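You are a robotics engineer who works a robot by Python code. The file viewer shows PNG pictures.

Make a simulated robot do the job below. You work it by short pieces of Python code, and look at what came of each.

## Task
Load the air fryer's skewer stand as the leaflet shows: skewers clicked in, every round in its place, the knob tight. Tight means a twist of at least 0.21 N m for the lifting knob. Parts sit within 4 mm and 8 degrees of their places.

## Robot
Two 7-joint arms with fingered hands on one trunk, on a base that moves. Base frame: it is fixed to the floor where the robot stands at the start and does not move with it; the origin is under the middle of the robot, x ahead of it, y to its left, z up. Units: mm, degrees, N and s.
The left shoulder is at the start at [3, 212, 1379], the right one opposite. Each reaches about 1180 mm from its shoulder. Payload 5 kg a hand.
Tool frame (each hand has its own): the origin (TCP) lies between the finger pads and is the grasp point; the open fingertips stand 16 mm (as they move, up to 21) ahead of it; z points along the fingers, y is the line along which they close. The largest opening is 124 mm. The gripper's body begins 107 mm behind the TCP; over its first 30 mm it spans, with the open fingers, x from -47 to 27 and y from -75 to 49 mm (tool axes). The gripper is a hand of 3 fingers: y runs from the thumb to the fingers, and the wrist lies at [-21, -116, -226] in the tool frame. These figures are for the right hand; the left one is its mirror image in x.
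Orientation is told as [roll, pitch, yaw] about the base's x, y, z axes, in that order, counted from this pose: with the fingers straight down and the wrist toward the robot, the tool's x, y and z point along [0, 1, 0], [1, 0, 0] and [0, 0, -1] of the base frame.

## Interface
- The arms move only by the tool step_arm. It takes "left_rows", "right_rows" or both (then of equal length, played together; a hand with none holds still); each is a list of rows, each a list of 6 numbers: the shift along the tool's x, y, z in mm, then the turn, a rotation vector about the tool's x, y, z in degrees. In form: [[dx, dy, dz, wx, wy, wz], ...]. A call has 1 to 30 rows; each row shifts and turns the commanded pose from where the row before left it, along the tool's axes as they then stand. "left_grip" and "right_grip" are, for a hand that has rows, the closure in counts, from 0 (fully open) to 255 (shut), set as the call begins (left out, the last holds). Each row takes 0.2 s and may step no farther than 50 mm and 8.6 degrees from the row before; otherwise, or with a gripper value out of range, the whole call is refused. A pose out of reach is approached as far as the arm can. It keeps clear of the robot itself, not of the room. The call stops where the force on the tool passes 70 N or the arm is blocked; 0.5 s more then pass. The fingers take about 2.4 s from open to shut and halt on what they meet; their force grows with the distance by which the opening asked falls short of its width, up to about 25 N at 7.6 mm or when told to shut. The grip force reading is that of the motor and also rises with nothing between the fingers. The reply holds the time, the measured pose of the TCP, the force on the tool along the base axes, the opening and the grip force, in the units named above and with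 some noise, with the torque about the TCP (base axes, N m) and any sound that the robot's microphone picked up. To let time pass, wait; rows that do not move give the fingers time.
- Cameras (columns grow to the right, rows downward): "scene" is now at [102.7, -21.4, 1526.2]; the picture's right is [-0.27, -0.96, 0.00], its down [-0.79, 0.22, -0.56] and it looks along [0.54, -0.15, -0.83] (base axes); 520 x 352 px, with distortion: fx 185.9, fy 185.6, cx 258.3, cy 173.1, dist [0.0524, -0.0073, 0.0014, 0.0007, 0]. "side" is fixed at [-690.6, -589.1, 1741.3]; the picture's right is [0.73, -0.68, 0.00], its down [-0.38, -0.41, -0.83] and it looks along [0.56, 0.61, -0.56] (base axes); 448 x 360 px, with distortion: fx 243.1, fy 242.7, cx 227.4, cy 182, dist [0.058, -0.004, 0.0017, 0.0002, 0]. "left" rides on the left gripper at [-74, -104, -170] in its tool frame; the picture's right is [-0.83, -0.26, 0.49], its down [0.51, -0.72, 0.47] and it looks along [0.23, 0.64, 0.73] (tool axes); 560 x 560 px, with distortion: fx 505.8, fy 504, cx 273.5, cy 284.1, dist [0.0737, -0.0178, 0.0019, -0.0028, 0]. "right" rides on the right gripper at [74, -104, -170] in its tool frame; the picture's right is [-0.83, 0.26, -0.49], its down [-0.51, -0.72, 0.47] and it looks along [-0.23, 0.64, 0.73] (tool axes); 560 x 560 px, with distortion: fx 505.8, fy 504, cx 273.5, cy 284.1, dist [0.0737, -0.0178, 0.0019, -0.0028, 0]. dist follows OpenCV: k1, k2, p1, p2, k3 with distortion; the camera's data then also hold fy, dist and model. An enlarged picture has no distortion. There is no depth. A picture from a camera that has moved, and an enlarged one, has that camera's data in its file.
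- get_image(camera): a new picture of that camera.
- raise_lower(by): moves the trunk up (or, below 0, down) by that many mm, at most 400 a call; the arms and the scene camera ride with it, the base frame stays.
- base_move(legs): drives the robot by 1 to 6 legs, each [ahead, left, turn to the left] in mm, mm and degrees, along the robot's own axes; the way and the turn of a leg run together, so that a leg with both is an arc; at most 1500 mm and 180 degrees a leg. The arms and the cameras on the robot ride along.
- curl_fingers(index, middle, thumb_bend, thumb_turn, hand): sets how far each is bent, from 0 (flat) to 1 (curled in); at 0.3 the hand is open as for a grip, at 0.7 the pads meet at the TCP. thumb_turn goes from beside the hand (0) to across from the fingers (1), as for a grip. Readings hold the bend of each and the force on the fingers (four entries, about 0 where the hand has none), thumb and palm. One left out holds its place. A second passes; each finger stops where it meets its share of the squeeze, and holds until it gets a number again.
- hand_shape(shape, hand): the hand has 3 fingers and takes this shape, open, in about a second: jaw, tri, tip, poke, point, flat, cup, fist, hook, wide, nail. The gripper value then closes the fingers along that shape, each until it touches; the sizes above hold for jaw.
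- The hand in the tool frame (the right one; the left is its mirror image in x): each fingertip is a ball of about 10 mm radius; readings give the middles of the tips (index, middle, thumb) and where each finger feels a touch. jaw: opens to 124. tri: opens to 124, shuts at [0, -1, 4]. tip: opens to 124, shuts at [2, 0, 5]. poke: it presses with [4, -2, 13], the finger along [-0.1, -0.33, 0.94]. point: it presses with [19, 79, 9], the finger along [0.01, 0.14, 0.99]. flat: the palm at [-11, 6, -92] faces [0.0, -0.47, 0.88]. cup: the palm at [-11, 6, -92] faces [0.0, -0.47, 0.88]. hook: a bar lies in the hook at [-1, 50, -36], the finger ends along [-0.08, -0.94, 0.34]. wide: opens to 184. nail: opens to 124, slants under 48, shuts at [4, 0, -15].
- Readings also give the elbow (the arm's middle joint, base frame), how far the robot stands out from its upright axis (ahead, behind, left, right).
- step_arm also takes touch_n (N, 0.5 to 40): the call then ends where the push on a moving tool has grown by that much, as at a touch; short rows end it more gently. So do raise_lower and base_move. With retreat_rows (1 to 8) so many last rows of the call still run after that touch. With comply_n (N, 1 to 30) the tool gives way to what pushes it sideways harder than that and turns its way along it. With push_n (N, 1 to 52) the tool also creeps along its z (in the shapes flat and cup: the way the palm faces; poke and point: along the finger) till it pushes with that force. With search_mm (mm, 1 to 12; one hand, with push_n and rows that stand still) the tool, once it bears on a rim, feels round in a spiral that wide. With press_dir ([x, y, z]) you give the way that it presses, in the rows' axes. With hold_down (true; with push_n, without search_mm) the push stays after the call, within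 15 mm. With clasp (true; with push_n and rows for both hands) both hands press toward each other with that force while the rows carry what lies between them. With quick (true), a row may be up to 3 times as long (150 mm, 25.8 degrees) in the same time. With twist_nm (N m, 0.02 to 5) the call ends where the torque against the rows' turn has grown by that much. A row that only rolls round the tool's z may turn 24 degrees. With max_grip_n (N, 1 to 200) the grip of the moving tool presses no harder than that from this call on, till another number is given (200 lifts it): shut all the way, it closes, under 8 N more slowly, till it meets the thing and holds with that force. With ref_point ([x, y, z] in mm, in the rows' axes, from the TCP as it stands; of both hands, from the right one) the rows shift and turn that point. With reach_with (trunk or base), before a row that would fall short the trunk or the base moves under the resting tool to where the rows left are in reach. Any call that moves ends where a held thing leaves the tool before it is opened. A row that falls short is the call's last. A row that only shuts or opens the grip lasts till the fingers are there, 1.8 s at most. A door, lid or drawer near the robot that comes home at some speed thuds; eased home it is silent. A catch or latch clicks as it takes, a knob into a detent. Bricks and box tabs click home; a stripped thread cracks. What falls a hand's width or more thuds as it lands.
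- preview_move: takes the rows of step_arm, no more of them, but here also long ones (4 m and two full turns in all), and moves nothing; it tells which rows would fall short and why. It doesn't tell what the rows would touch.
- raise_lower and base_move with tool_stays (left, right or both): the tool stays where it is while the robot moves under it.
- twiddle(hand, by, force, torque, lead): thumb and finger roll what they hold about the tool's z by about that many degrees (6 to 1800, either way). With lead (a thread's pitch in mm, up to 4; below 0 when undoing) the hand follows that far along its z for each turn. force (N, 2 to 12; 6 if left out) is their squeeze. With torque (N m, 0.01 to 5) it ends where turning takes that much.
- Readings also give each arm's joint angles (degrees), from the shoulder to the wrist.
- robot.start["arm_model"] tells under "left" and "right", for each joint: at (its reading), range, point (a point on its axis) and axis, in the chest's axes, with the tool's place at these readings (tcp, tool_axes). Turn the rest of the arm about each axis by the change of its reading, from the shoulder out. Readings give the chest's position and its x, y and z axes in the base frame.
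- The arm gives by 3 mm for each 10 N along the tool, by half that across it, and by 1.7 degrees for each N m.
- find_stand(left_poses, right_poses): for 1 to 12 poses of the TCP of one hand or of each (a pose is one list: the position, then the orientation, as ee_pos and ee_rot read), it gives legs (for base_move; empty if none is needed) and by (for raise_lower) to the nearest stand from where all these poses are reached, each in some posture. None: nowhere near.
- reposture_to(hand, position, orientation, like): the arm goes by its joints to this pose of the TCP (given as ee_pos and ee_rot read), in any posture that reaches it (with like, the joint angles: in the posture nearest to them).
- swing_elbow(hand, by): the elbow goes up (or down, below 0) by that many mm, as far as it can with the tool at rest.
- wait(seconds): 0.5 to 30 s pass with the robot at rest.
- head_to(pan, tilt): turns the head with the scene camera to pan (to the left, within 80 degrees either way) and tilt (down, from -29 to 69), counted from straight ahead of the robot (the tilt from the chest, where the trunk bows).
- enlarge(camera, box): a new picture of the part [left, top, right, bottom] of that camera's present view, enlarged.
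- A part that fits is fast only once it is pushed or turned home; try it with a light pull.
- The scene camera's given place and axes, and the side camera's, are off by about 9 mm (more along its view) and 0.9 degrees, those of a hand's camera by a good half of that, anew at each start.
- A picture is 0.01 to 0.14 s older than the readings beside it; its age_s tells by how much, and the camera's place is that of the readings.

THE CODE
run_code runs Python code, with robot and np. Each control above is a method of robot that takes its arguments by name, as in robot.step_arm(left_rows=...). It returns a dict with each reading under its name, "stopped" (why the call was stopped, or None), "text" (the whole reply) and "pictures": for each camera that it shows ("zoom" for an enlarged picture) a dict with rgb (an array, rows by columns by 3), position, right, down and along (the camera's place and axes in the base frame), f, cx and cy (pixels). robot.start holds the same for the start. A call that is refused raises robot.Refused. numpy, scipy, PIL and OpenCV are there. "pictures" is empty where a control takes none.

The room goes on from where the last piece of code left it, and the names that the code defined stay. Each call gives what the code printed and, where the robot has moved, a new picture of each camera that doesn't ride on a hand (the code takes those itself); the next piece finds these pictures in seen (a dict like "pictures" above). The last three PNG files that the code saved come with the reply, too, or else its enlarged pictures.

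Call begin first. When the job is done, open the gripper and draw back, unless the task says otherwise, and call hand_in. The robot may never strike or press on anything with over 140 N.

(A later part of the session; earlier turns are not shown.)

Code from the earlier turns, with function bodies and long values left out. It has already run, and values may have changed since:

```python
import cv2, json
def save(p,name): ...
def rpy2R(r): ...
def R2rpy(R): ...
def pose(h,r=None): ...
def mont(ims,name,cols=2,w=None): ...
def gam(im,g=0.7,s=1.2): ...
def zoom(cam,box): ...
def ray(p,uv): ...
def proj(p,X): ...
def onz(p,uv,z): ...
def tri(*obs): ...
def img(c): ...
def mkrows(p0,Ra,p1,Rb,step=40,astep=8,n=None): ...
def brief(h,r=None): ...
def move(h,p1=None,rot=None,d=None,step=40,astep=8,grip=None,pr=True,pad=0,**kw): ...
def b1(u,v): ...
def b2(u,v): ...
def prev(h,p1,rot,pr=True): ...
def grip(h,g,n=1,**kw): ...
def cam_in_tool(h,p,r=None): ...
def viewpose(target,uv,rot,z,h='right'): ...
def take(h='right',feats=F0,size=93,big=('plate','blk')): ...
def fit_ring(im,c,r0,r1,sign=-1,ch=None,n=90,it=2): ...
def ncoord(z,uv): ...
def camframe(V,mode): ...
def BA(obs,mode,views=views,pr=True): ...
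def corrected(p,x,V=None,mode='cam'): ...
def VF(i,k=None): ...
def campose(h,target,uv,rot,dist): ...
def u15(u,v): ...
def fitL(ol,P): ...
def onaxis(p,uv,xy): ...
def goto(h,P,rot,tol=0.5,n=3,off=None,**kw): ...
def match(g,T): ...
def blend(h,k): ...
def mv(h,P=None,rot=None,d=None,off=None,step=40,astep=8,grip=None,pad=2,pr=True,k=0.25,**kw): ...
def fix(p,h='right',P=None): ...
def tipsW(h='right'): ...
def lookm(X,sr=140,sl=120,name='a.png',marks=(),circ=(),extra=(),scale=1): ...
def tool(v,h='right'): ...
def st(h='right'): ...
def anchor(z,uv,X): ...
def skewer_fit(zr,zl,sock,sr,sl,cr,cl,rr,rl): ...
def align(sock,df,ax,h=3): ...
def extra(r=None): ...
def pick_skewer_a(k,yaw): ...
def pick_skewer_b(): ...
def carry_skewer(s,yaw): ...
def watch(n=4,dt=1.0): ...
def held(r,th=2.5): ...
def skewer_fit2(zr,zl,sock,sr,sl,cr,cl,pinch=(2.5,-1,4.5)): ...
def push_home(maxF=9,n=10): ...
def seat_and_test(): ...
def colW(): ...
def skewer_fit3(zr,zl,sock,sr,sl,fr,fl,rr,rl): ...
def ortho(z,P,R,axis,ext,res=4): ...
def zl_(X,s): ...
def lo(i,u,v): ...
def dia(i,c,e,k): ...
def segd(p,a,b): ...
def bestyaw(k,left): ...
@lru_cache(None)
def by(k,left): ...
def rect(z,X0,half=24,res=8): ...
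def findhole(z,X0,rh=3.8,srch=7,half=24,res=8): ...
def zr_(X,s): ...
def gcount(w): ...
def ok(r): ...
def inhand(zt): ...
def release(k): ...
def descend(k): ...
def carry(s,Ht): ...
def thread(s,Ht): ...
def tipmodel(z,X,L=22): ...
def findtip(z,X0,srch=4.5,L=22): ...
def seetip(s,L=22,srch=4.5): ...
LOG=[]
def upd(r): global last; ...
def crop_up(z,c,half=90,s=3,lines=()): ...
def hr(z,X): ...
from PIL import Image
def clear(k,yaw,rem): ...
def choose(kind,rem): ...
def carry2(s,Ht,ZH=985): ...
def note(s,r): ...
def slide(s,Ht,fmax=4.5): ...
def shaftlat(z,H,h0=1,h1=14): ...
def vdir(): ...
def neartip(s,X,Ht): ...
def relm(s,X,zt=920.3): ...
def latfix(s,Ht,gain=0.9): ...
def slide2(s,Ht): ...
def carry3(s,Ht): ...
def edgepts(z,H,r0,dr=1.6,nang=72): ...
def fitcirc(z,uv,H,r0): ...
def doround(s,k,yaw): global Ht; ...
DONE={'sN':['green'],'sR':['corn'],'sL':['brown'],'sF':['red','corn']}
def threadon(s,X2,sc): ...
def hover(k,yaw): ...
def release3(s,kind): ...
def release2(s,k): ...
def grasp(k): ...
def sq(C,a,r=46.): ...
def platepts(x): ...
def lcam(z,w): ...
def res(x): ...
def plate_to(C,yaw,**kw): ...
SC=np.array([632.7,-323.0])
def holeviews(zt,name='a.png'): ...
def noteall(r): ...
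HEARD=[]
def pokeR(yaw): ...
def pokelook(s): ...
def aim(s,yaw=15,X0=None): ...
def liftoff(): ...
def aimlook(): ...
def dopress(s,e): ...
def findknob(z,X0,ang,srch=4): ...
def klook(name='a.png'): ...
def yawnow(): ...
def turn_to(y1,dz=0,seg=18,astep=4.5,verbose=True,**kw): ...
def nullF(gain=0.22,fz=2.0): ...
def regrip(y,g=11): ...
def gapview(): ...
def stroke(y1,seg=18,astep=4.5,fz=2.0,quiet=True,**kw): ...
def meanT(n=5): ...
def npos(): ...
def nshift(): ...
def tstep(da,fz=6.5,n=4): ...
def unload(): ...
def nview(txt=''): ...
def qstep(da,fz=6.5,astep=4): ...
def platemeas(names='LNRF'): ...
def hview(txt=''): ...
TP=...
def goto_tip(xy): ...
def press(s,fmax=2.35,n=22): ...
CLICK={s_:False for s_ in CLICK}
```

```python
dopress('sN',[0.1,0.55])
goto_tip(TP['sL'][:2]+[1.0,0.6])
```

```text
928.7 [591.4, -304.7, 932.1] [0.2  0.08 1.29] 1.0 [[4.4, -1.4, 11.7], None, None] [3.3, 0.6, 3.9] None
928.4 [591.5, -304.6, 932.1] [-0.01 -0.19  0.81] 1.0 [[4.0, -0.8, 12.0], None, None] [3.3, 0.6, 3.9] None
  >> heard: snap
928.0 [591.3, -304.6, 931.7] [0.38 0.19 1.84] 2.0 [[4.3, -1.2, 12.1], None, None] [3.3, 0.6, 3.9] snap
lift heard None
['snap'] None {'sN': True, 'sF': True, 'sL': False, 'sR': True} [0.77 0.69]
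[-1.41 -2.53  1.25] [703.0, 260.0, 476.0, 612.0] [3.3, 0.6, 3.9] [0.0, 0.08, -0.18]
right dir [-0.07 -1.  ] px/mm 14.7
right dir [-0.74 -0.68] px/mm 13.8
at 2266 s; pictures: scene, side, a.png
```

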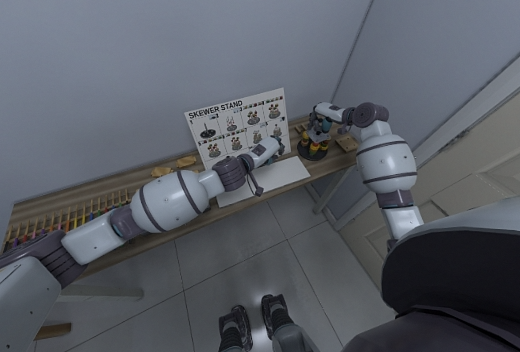

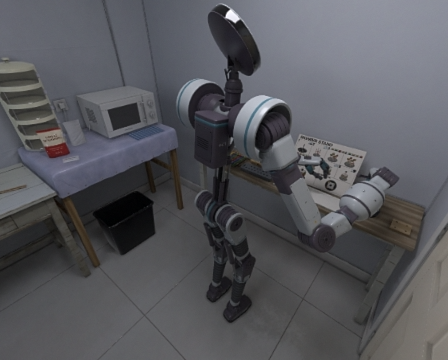

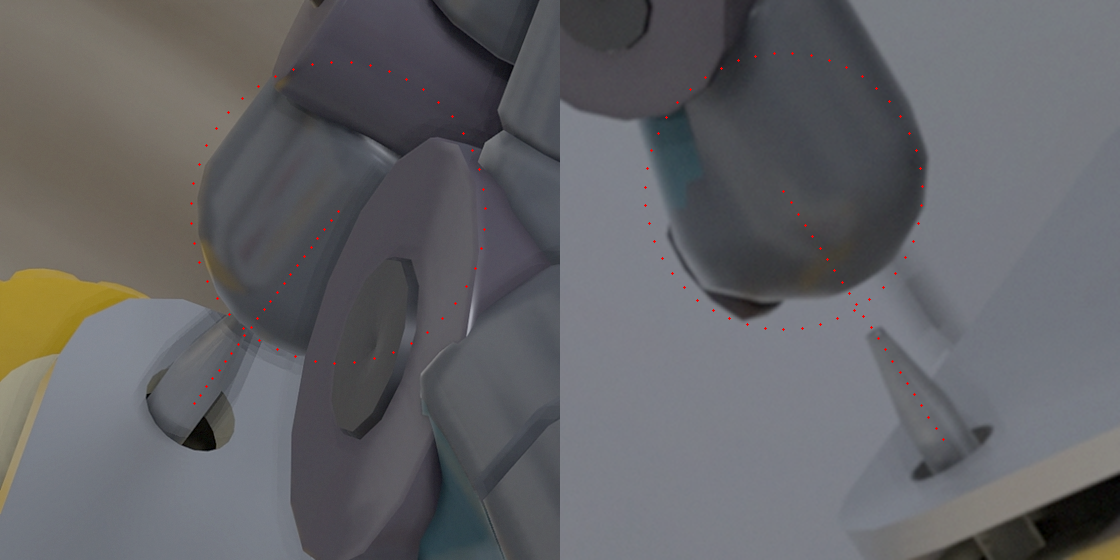

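```python
ok(noteall(mv('right',d=[1.1,0.6,-0.8],pr=False,pad=3,k=0)))
dopress('sL',[0,0])
ok(noteall(mv('right',d=[0,0,45],step=8,pr=False,pad=2)))
r=noteall(upd(robot.wait(seconds=10)))
print(HEARD[7:])
```

```text
928.4 [655.6, -288.9, 933.6] [-0.04  0.    0.91] 0.9 [[3.0, -1.9, 12.2], None, None] [3.3, 0.6, 3.9] None
928.0 [655.6, -288.8, 933.6] [ 0.21 -0.04  0.74] 1.0 [[3.9, -2.2, 11.8], None, None] [3.3, 0.6, 3.9] None
927.7 [655.4, -288.8, 933.2] [ 0.21 -0.22  2.01] 1.8 [[4.2, -1.6, 12.6], None, None] [3.3, 0.6, 3.9] None
  >> heard: snap
927.4 [655.4, -288.8, 933.1] [-0.11 -0.06  2.15] 2.2 [[4.0, -1.6, 12.1], None, None] [3.3, 0.6, 3.9] snap
lift heard None
['snap'] None {'sN': True, 'sF': True, 'sL': True, 'sR': True} [1.96 0.89]
[(2031.7, 'pop'), (2054.0, 'pop'), (2194.6, 'pop'), (2208.6, 'pop'), (2225.2, 'snap'), (2242.3, 'snap'), (2258.4, 'snap'), (2275.5, 'snap')]
at 2289 s; pictures: scene, side
```

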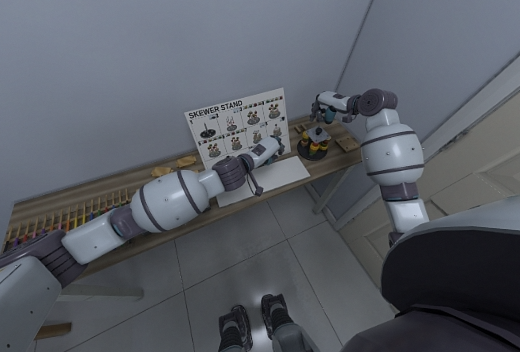

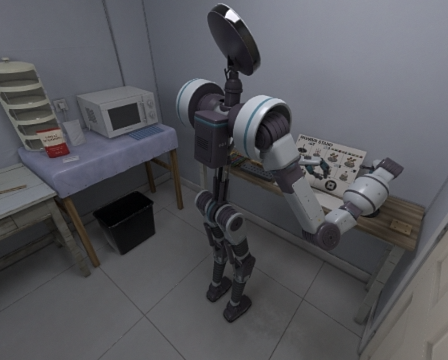

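```python
print([(q['t'],q['heard']) for q in LOG if q.get('heard') and q['t']>1500])
ok(noteall(mv('right',[620,-345,1010],[0,0,13.3],step=10,astep=3,pr=False,pad=1)))
noteall(upd(robot.hand_shape(shape='jaw',hand='right')));noteall(upd(robot.wait(seconds=1)))
ok(noteall(mv('right',[640,-375,990],[0,0,13.3],step=10,pr=False,pad=4)))
z,pc,pyaw=platemeas()
a=zl_(np.r_[SC,865],200)
b=gam(rect(z,np.r_[SC,909],56,9))
Image.fromarray(cv2.resize(gam(a['rgb']),None,fx=1.8,fy=1.8,interpolation=cv2.INTER_CUBIC)).save('a.png');Image.fromarray(b).save('b.png');print(DONE)
```

```text
[(1541.0, 'pop, pop'), (1544.7, 'pop'), (1571.3, 'pop'), (1593.9, 'snap'), (1608.5, 'snap'), (1622.8, 'snap'), (1635.2, 'snap'), (2031.7, 'pop'), (2054.0, 'pop'), (2194.6, 'pop'), (2208.6, 'pop'), (2225.2, 'snap'), (2242.3, 'snap'), (2258.4, 'snap'), (2275.5, 'snap')]
holes ['L', 'N', 'R', 'F'] plate yaw 10.8 centre [ 632.08 -322.72]
{'sN': ['green', 'brown', 'corn', 'red'], 'sR': ['corn', 'green', 'red', 'brown'], 'sL': ['brown', 'red', 'green', 'corn'], 'sF': ['red', 'corn', 'brown', 'green']}
at 2296 s; pictures: scene, side, a.png, b.png
```

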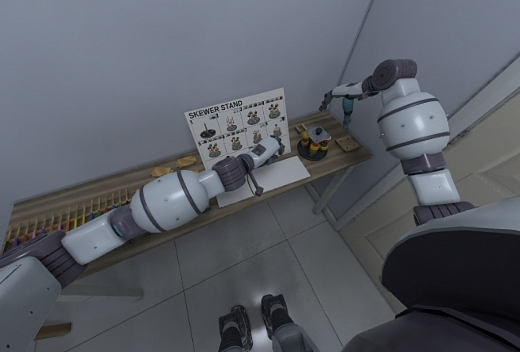

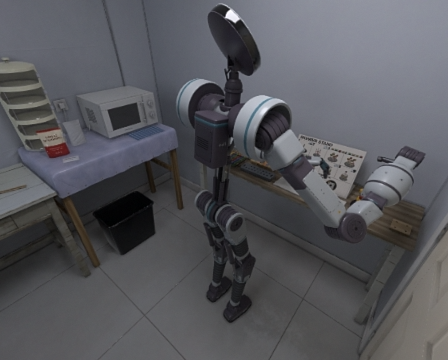

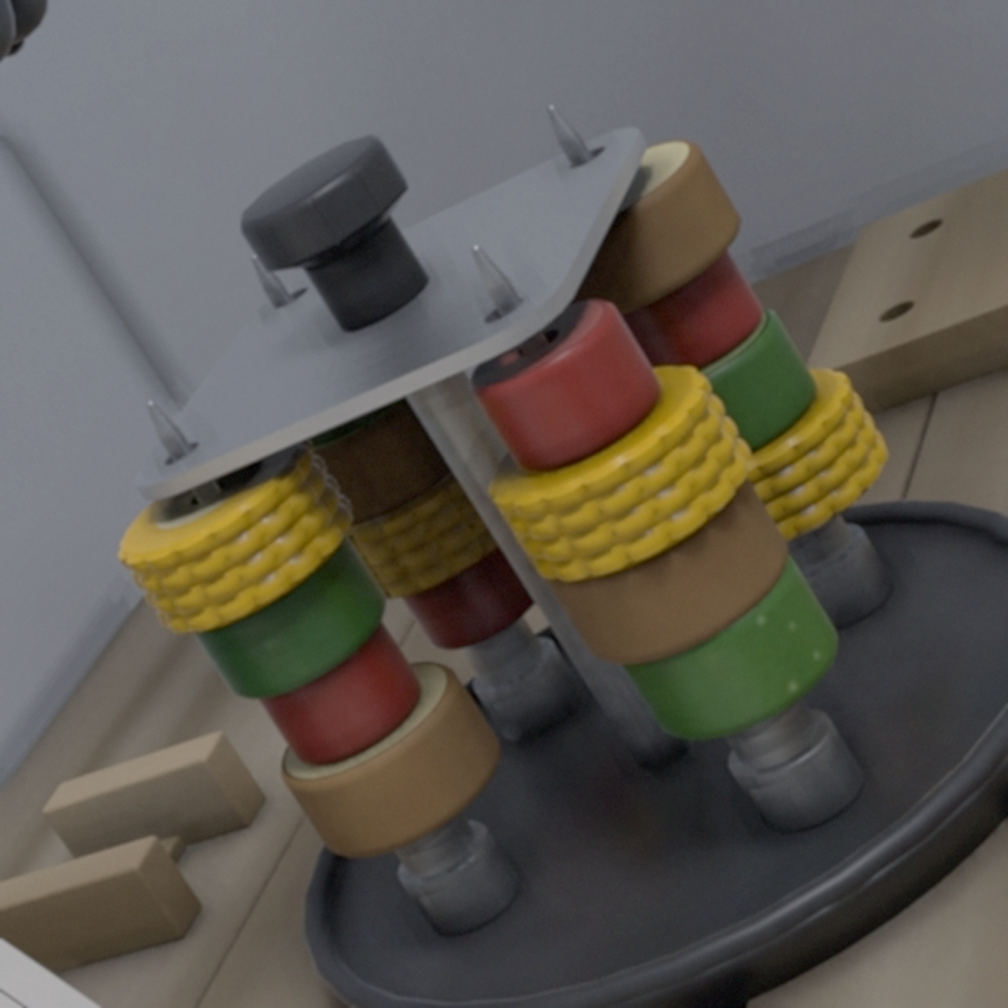

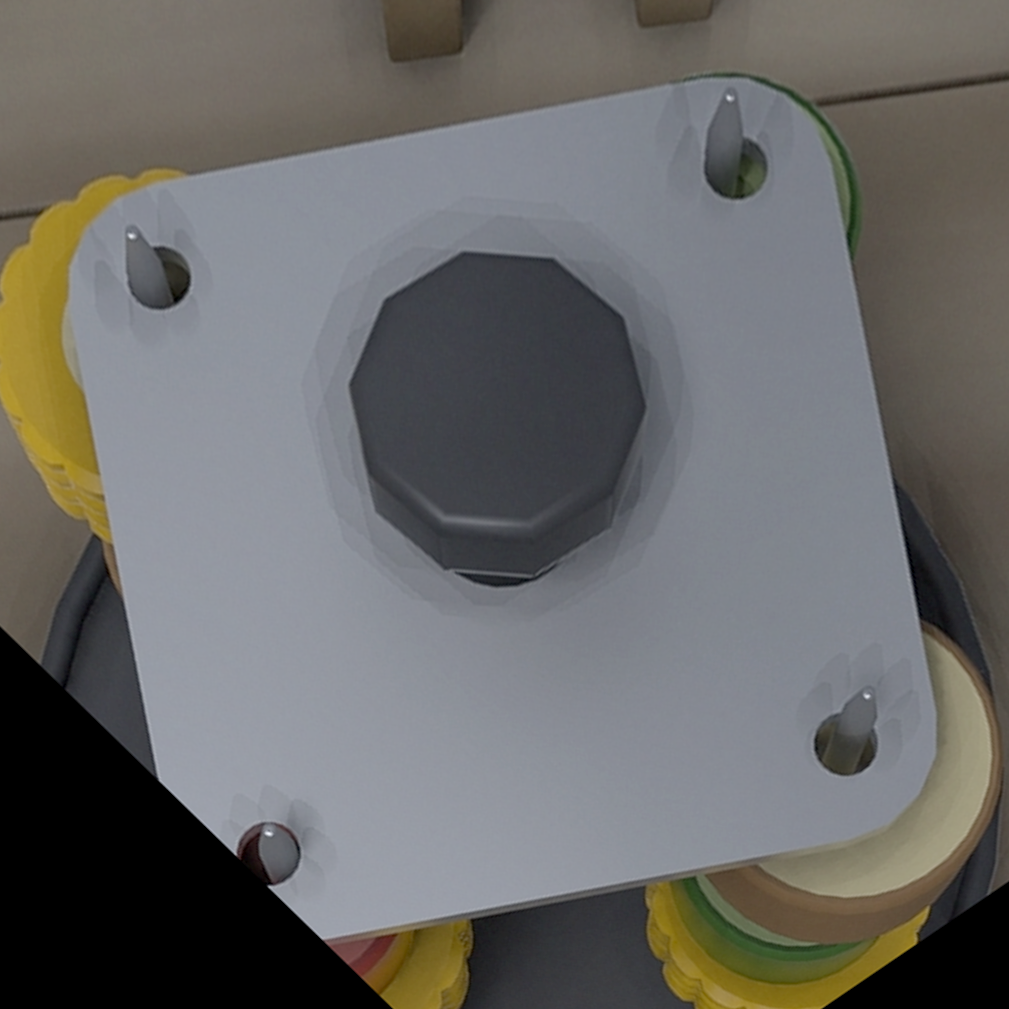

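```python
ok(noteall(mv('right',[560,-350,1010],[0,0,5],step=20,pr=False,pad=0)))
ok(noteall(mv('left',[480,150,1000],[0,-34,-57],step=30,pad=0,pr=False)))
ok(noteall(mv('left',[430,420,1030],[0,-30,-58],step=30,pad=3,pr=False)))
ok(noteall(mv('right',[500,-110,1000],[0,-12,0],step=25,astep=5,pr=False,pad=4)))
p=fix(img('right'));mont([gam(p['rgb'])],'c.png')
z1=zoom('right',[0,0,280,280]);z2=zoom('right',[200,40,480,320]);z3=zoom('right',[0,200,280,480])
mont([gam(z1['rgb']),gam(z2['rgb']),gam(z3['rgb']),gam(p['rgb'])],'a.png')
```

```text
[track reset] left [-1.7  0.1 -6.2] [ 0.15  0.5  -0.12]
at 2310 s; pictures: scene, side, c.png, a.png
```

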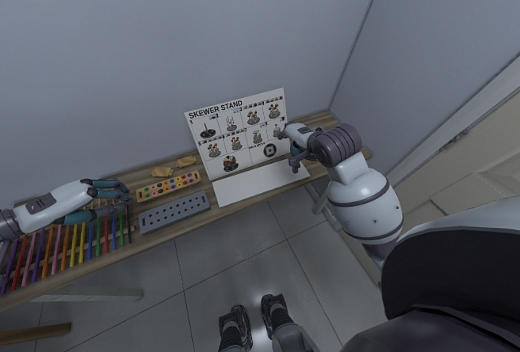

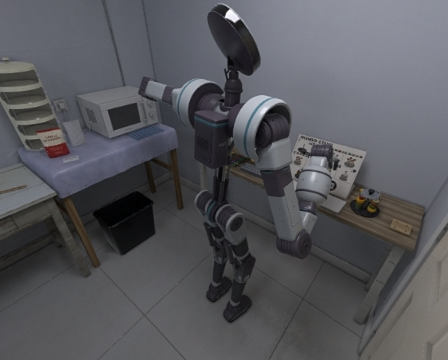

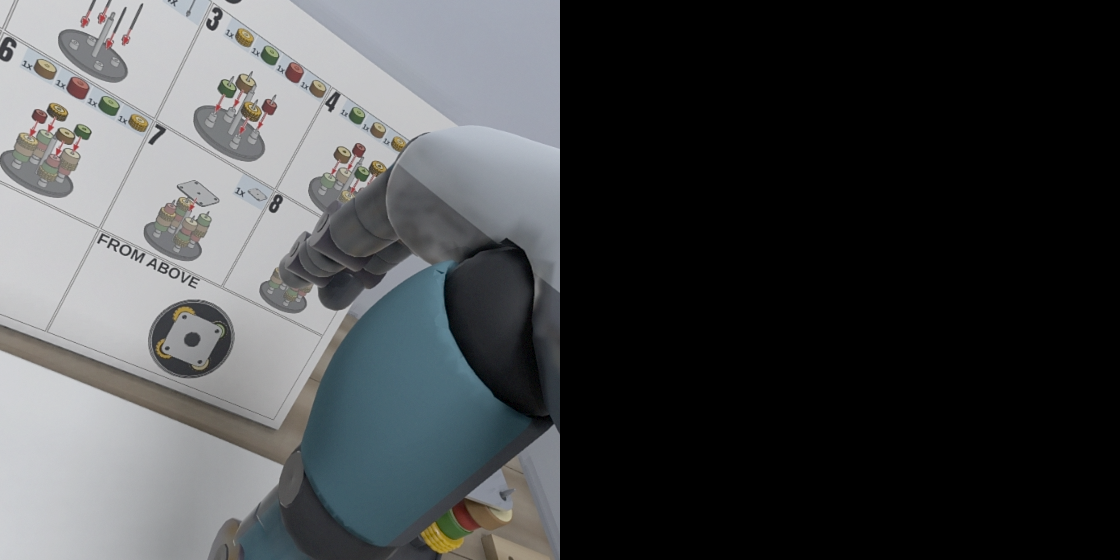

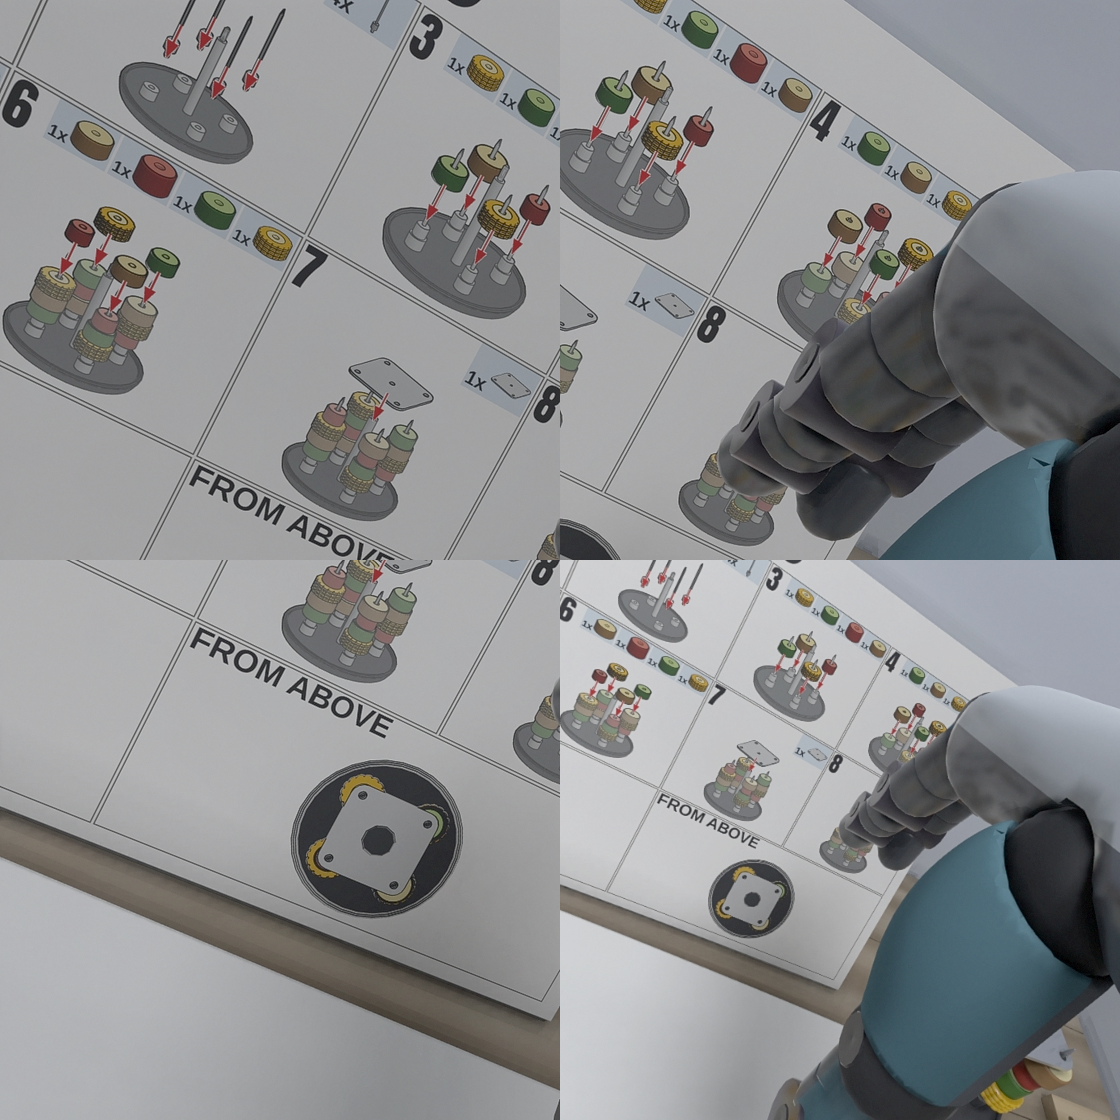

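```python
ok(noteall(mv('right',[400,-200,1060],[0,-12,0],step=25,grip=0,pr=False,pad=4)))
ok(noteall(mv('left',[380,440,1070],step=20,grip=0,pr=False,pad=10)))
r=noteall(upd(robot.wait(seconds=15)))
print(r['right_ee_pos'],r['right_grip_width'],r['left_ee_pos'],r['left_grip_width'],[(q['t'],q['heard']) for q in LOG if q.get('heard') and q['t']>2220])
p=img('scene');u,v_=proj(p,np.r_[SC,860]);z=zoom('scene',[int(u-45),int(v_-35),int(u+55),int(v_+33)]);mont([cv2.resize(gam(z['rgb']),(560,380))],'a.png')
```

```text
[track reset] right [ 59.1  51.1 -35.3] [ 0.1  -0.1  -0.08]
  >> right hand out of reach, approached as far as the arm can: row 3 (row 3: joint 4 at its end (1 is at the shoulder); short by 14.0 mm and 0.0 degrees)
[460.0, -148.1, 1024.1] 117.1 [380.3, 440.6, 1071.9] 116.1 [(2225.2, 'snap'), (2242.3, 'snap'), (2258.4, 'snap'), (2275.5, 'snap')]
at 2331 s; pictures: scene, side, a.png
```

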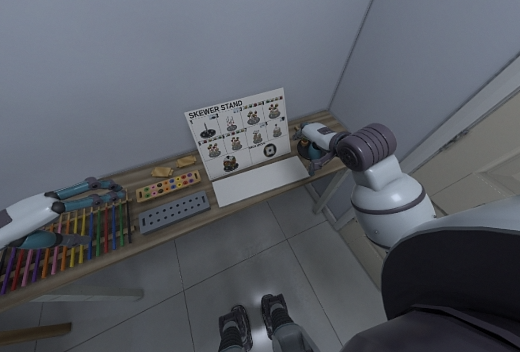

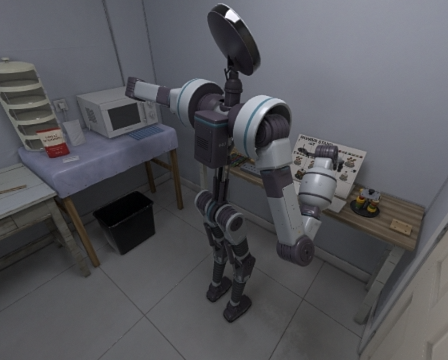

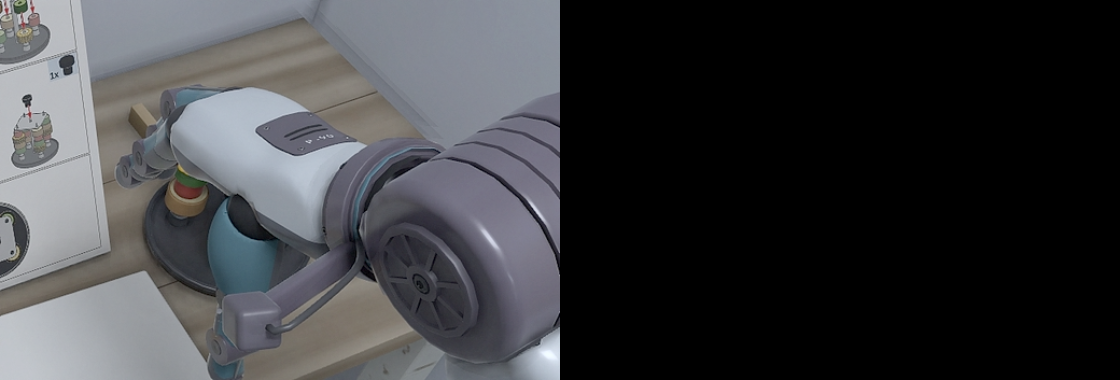

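```python
r=noteall(upd(robot.base_move(legs=[[-130,0,0]])));print(r['stopped'],r.get('heard'),r['right_ee_pos'],r['left_ee_pos'])
r=noteall(upd(robot.wait(seconds=3)));print(r.get('heard'))
p=img('side');u,v_=proj(p,np.r_[SC,860]);z=zoom('side',[int(u-45),int(v_-36),int(u+45),int(v_+36)]);mont([cv2.resize(gam(z['rgb']),(560,448))],'a.png')
```

```text
None None [331.2, -148.6, 1023.3] [252.8, 441.2, 1071.8]
None
at 2338 s; pictures: scene, side, a.png
```

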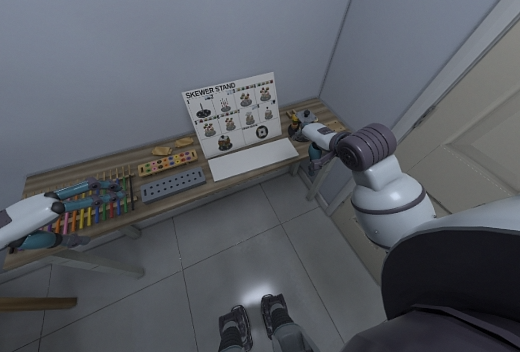

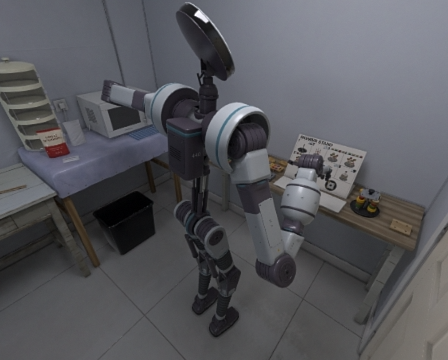

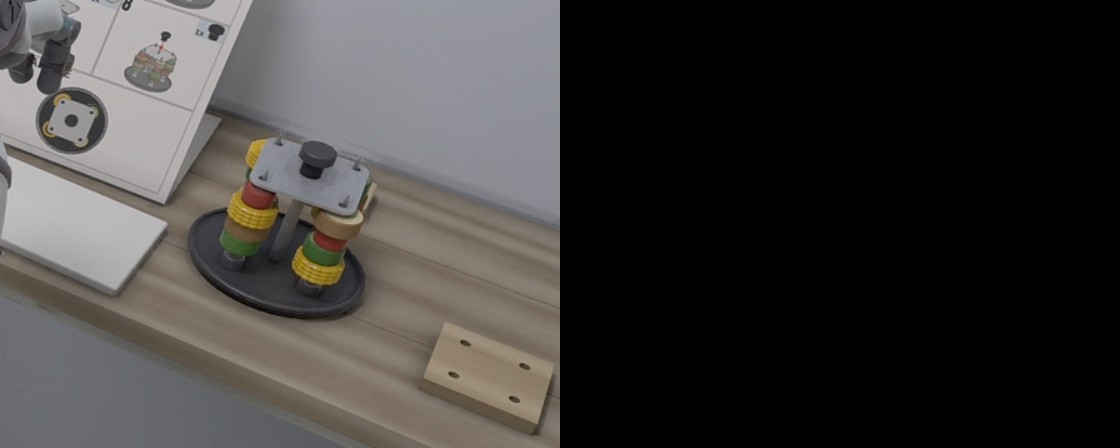

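Request:
hand_in()

```text
Handed in.
```

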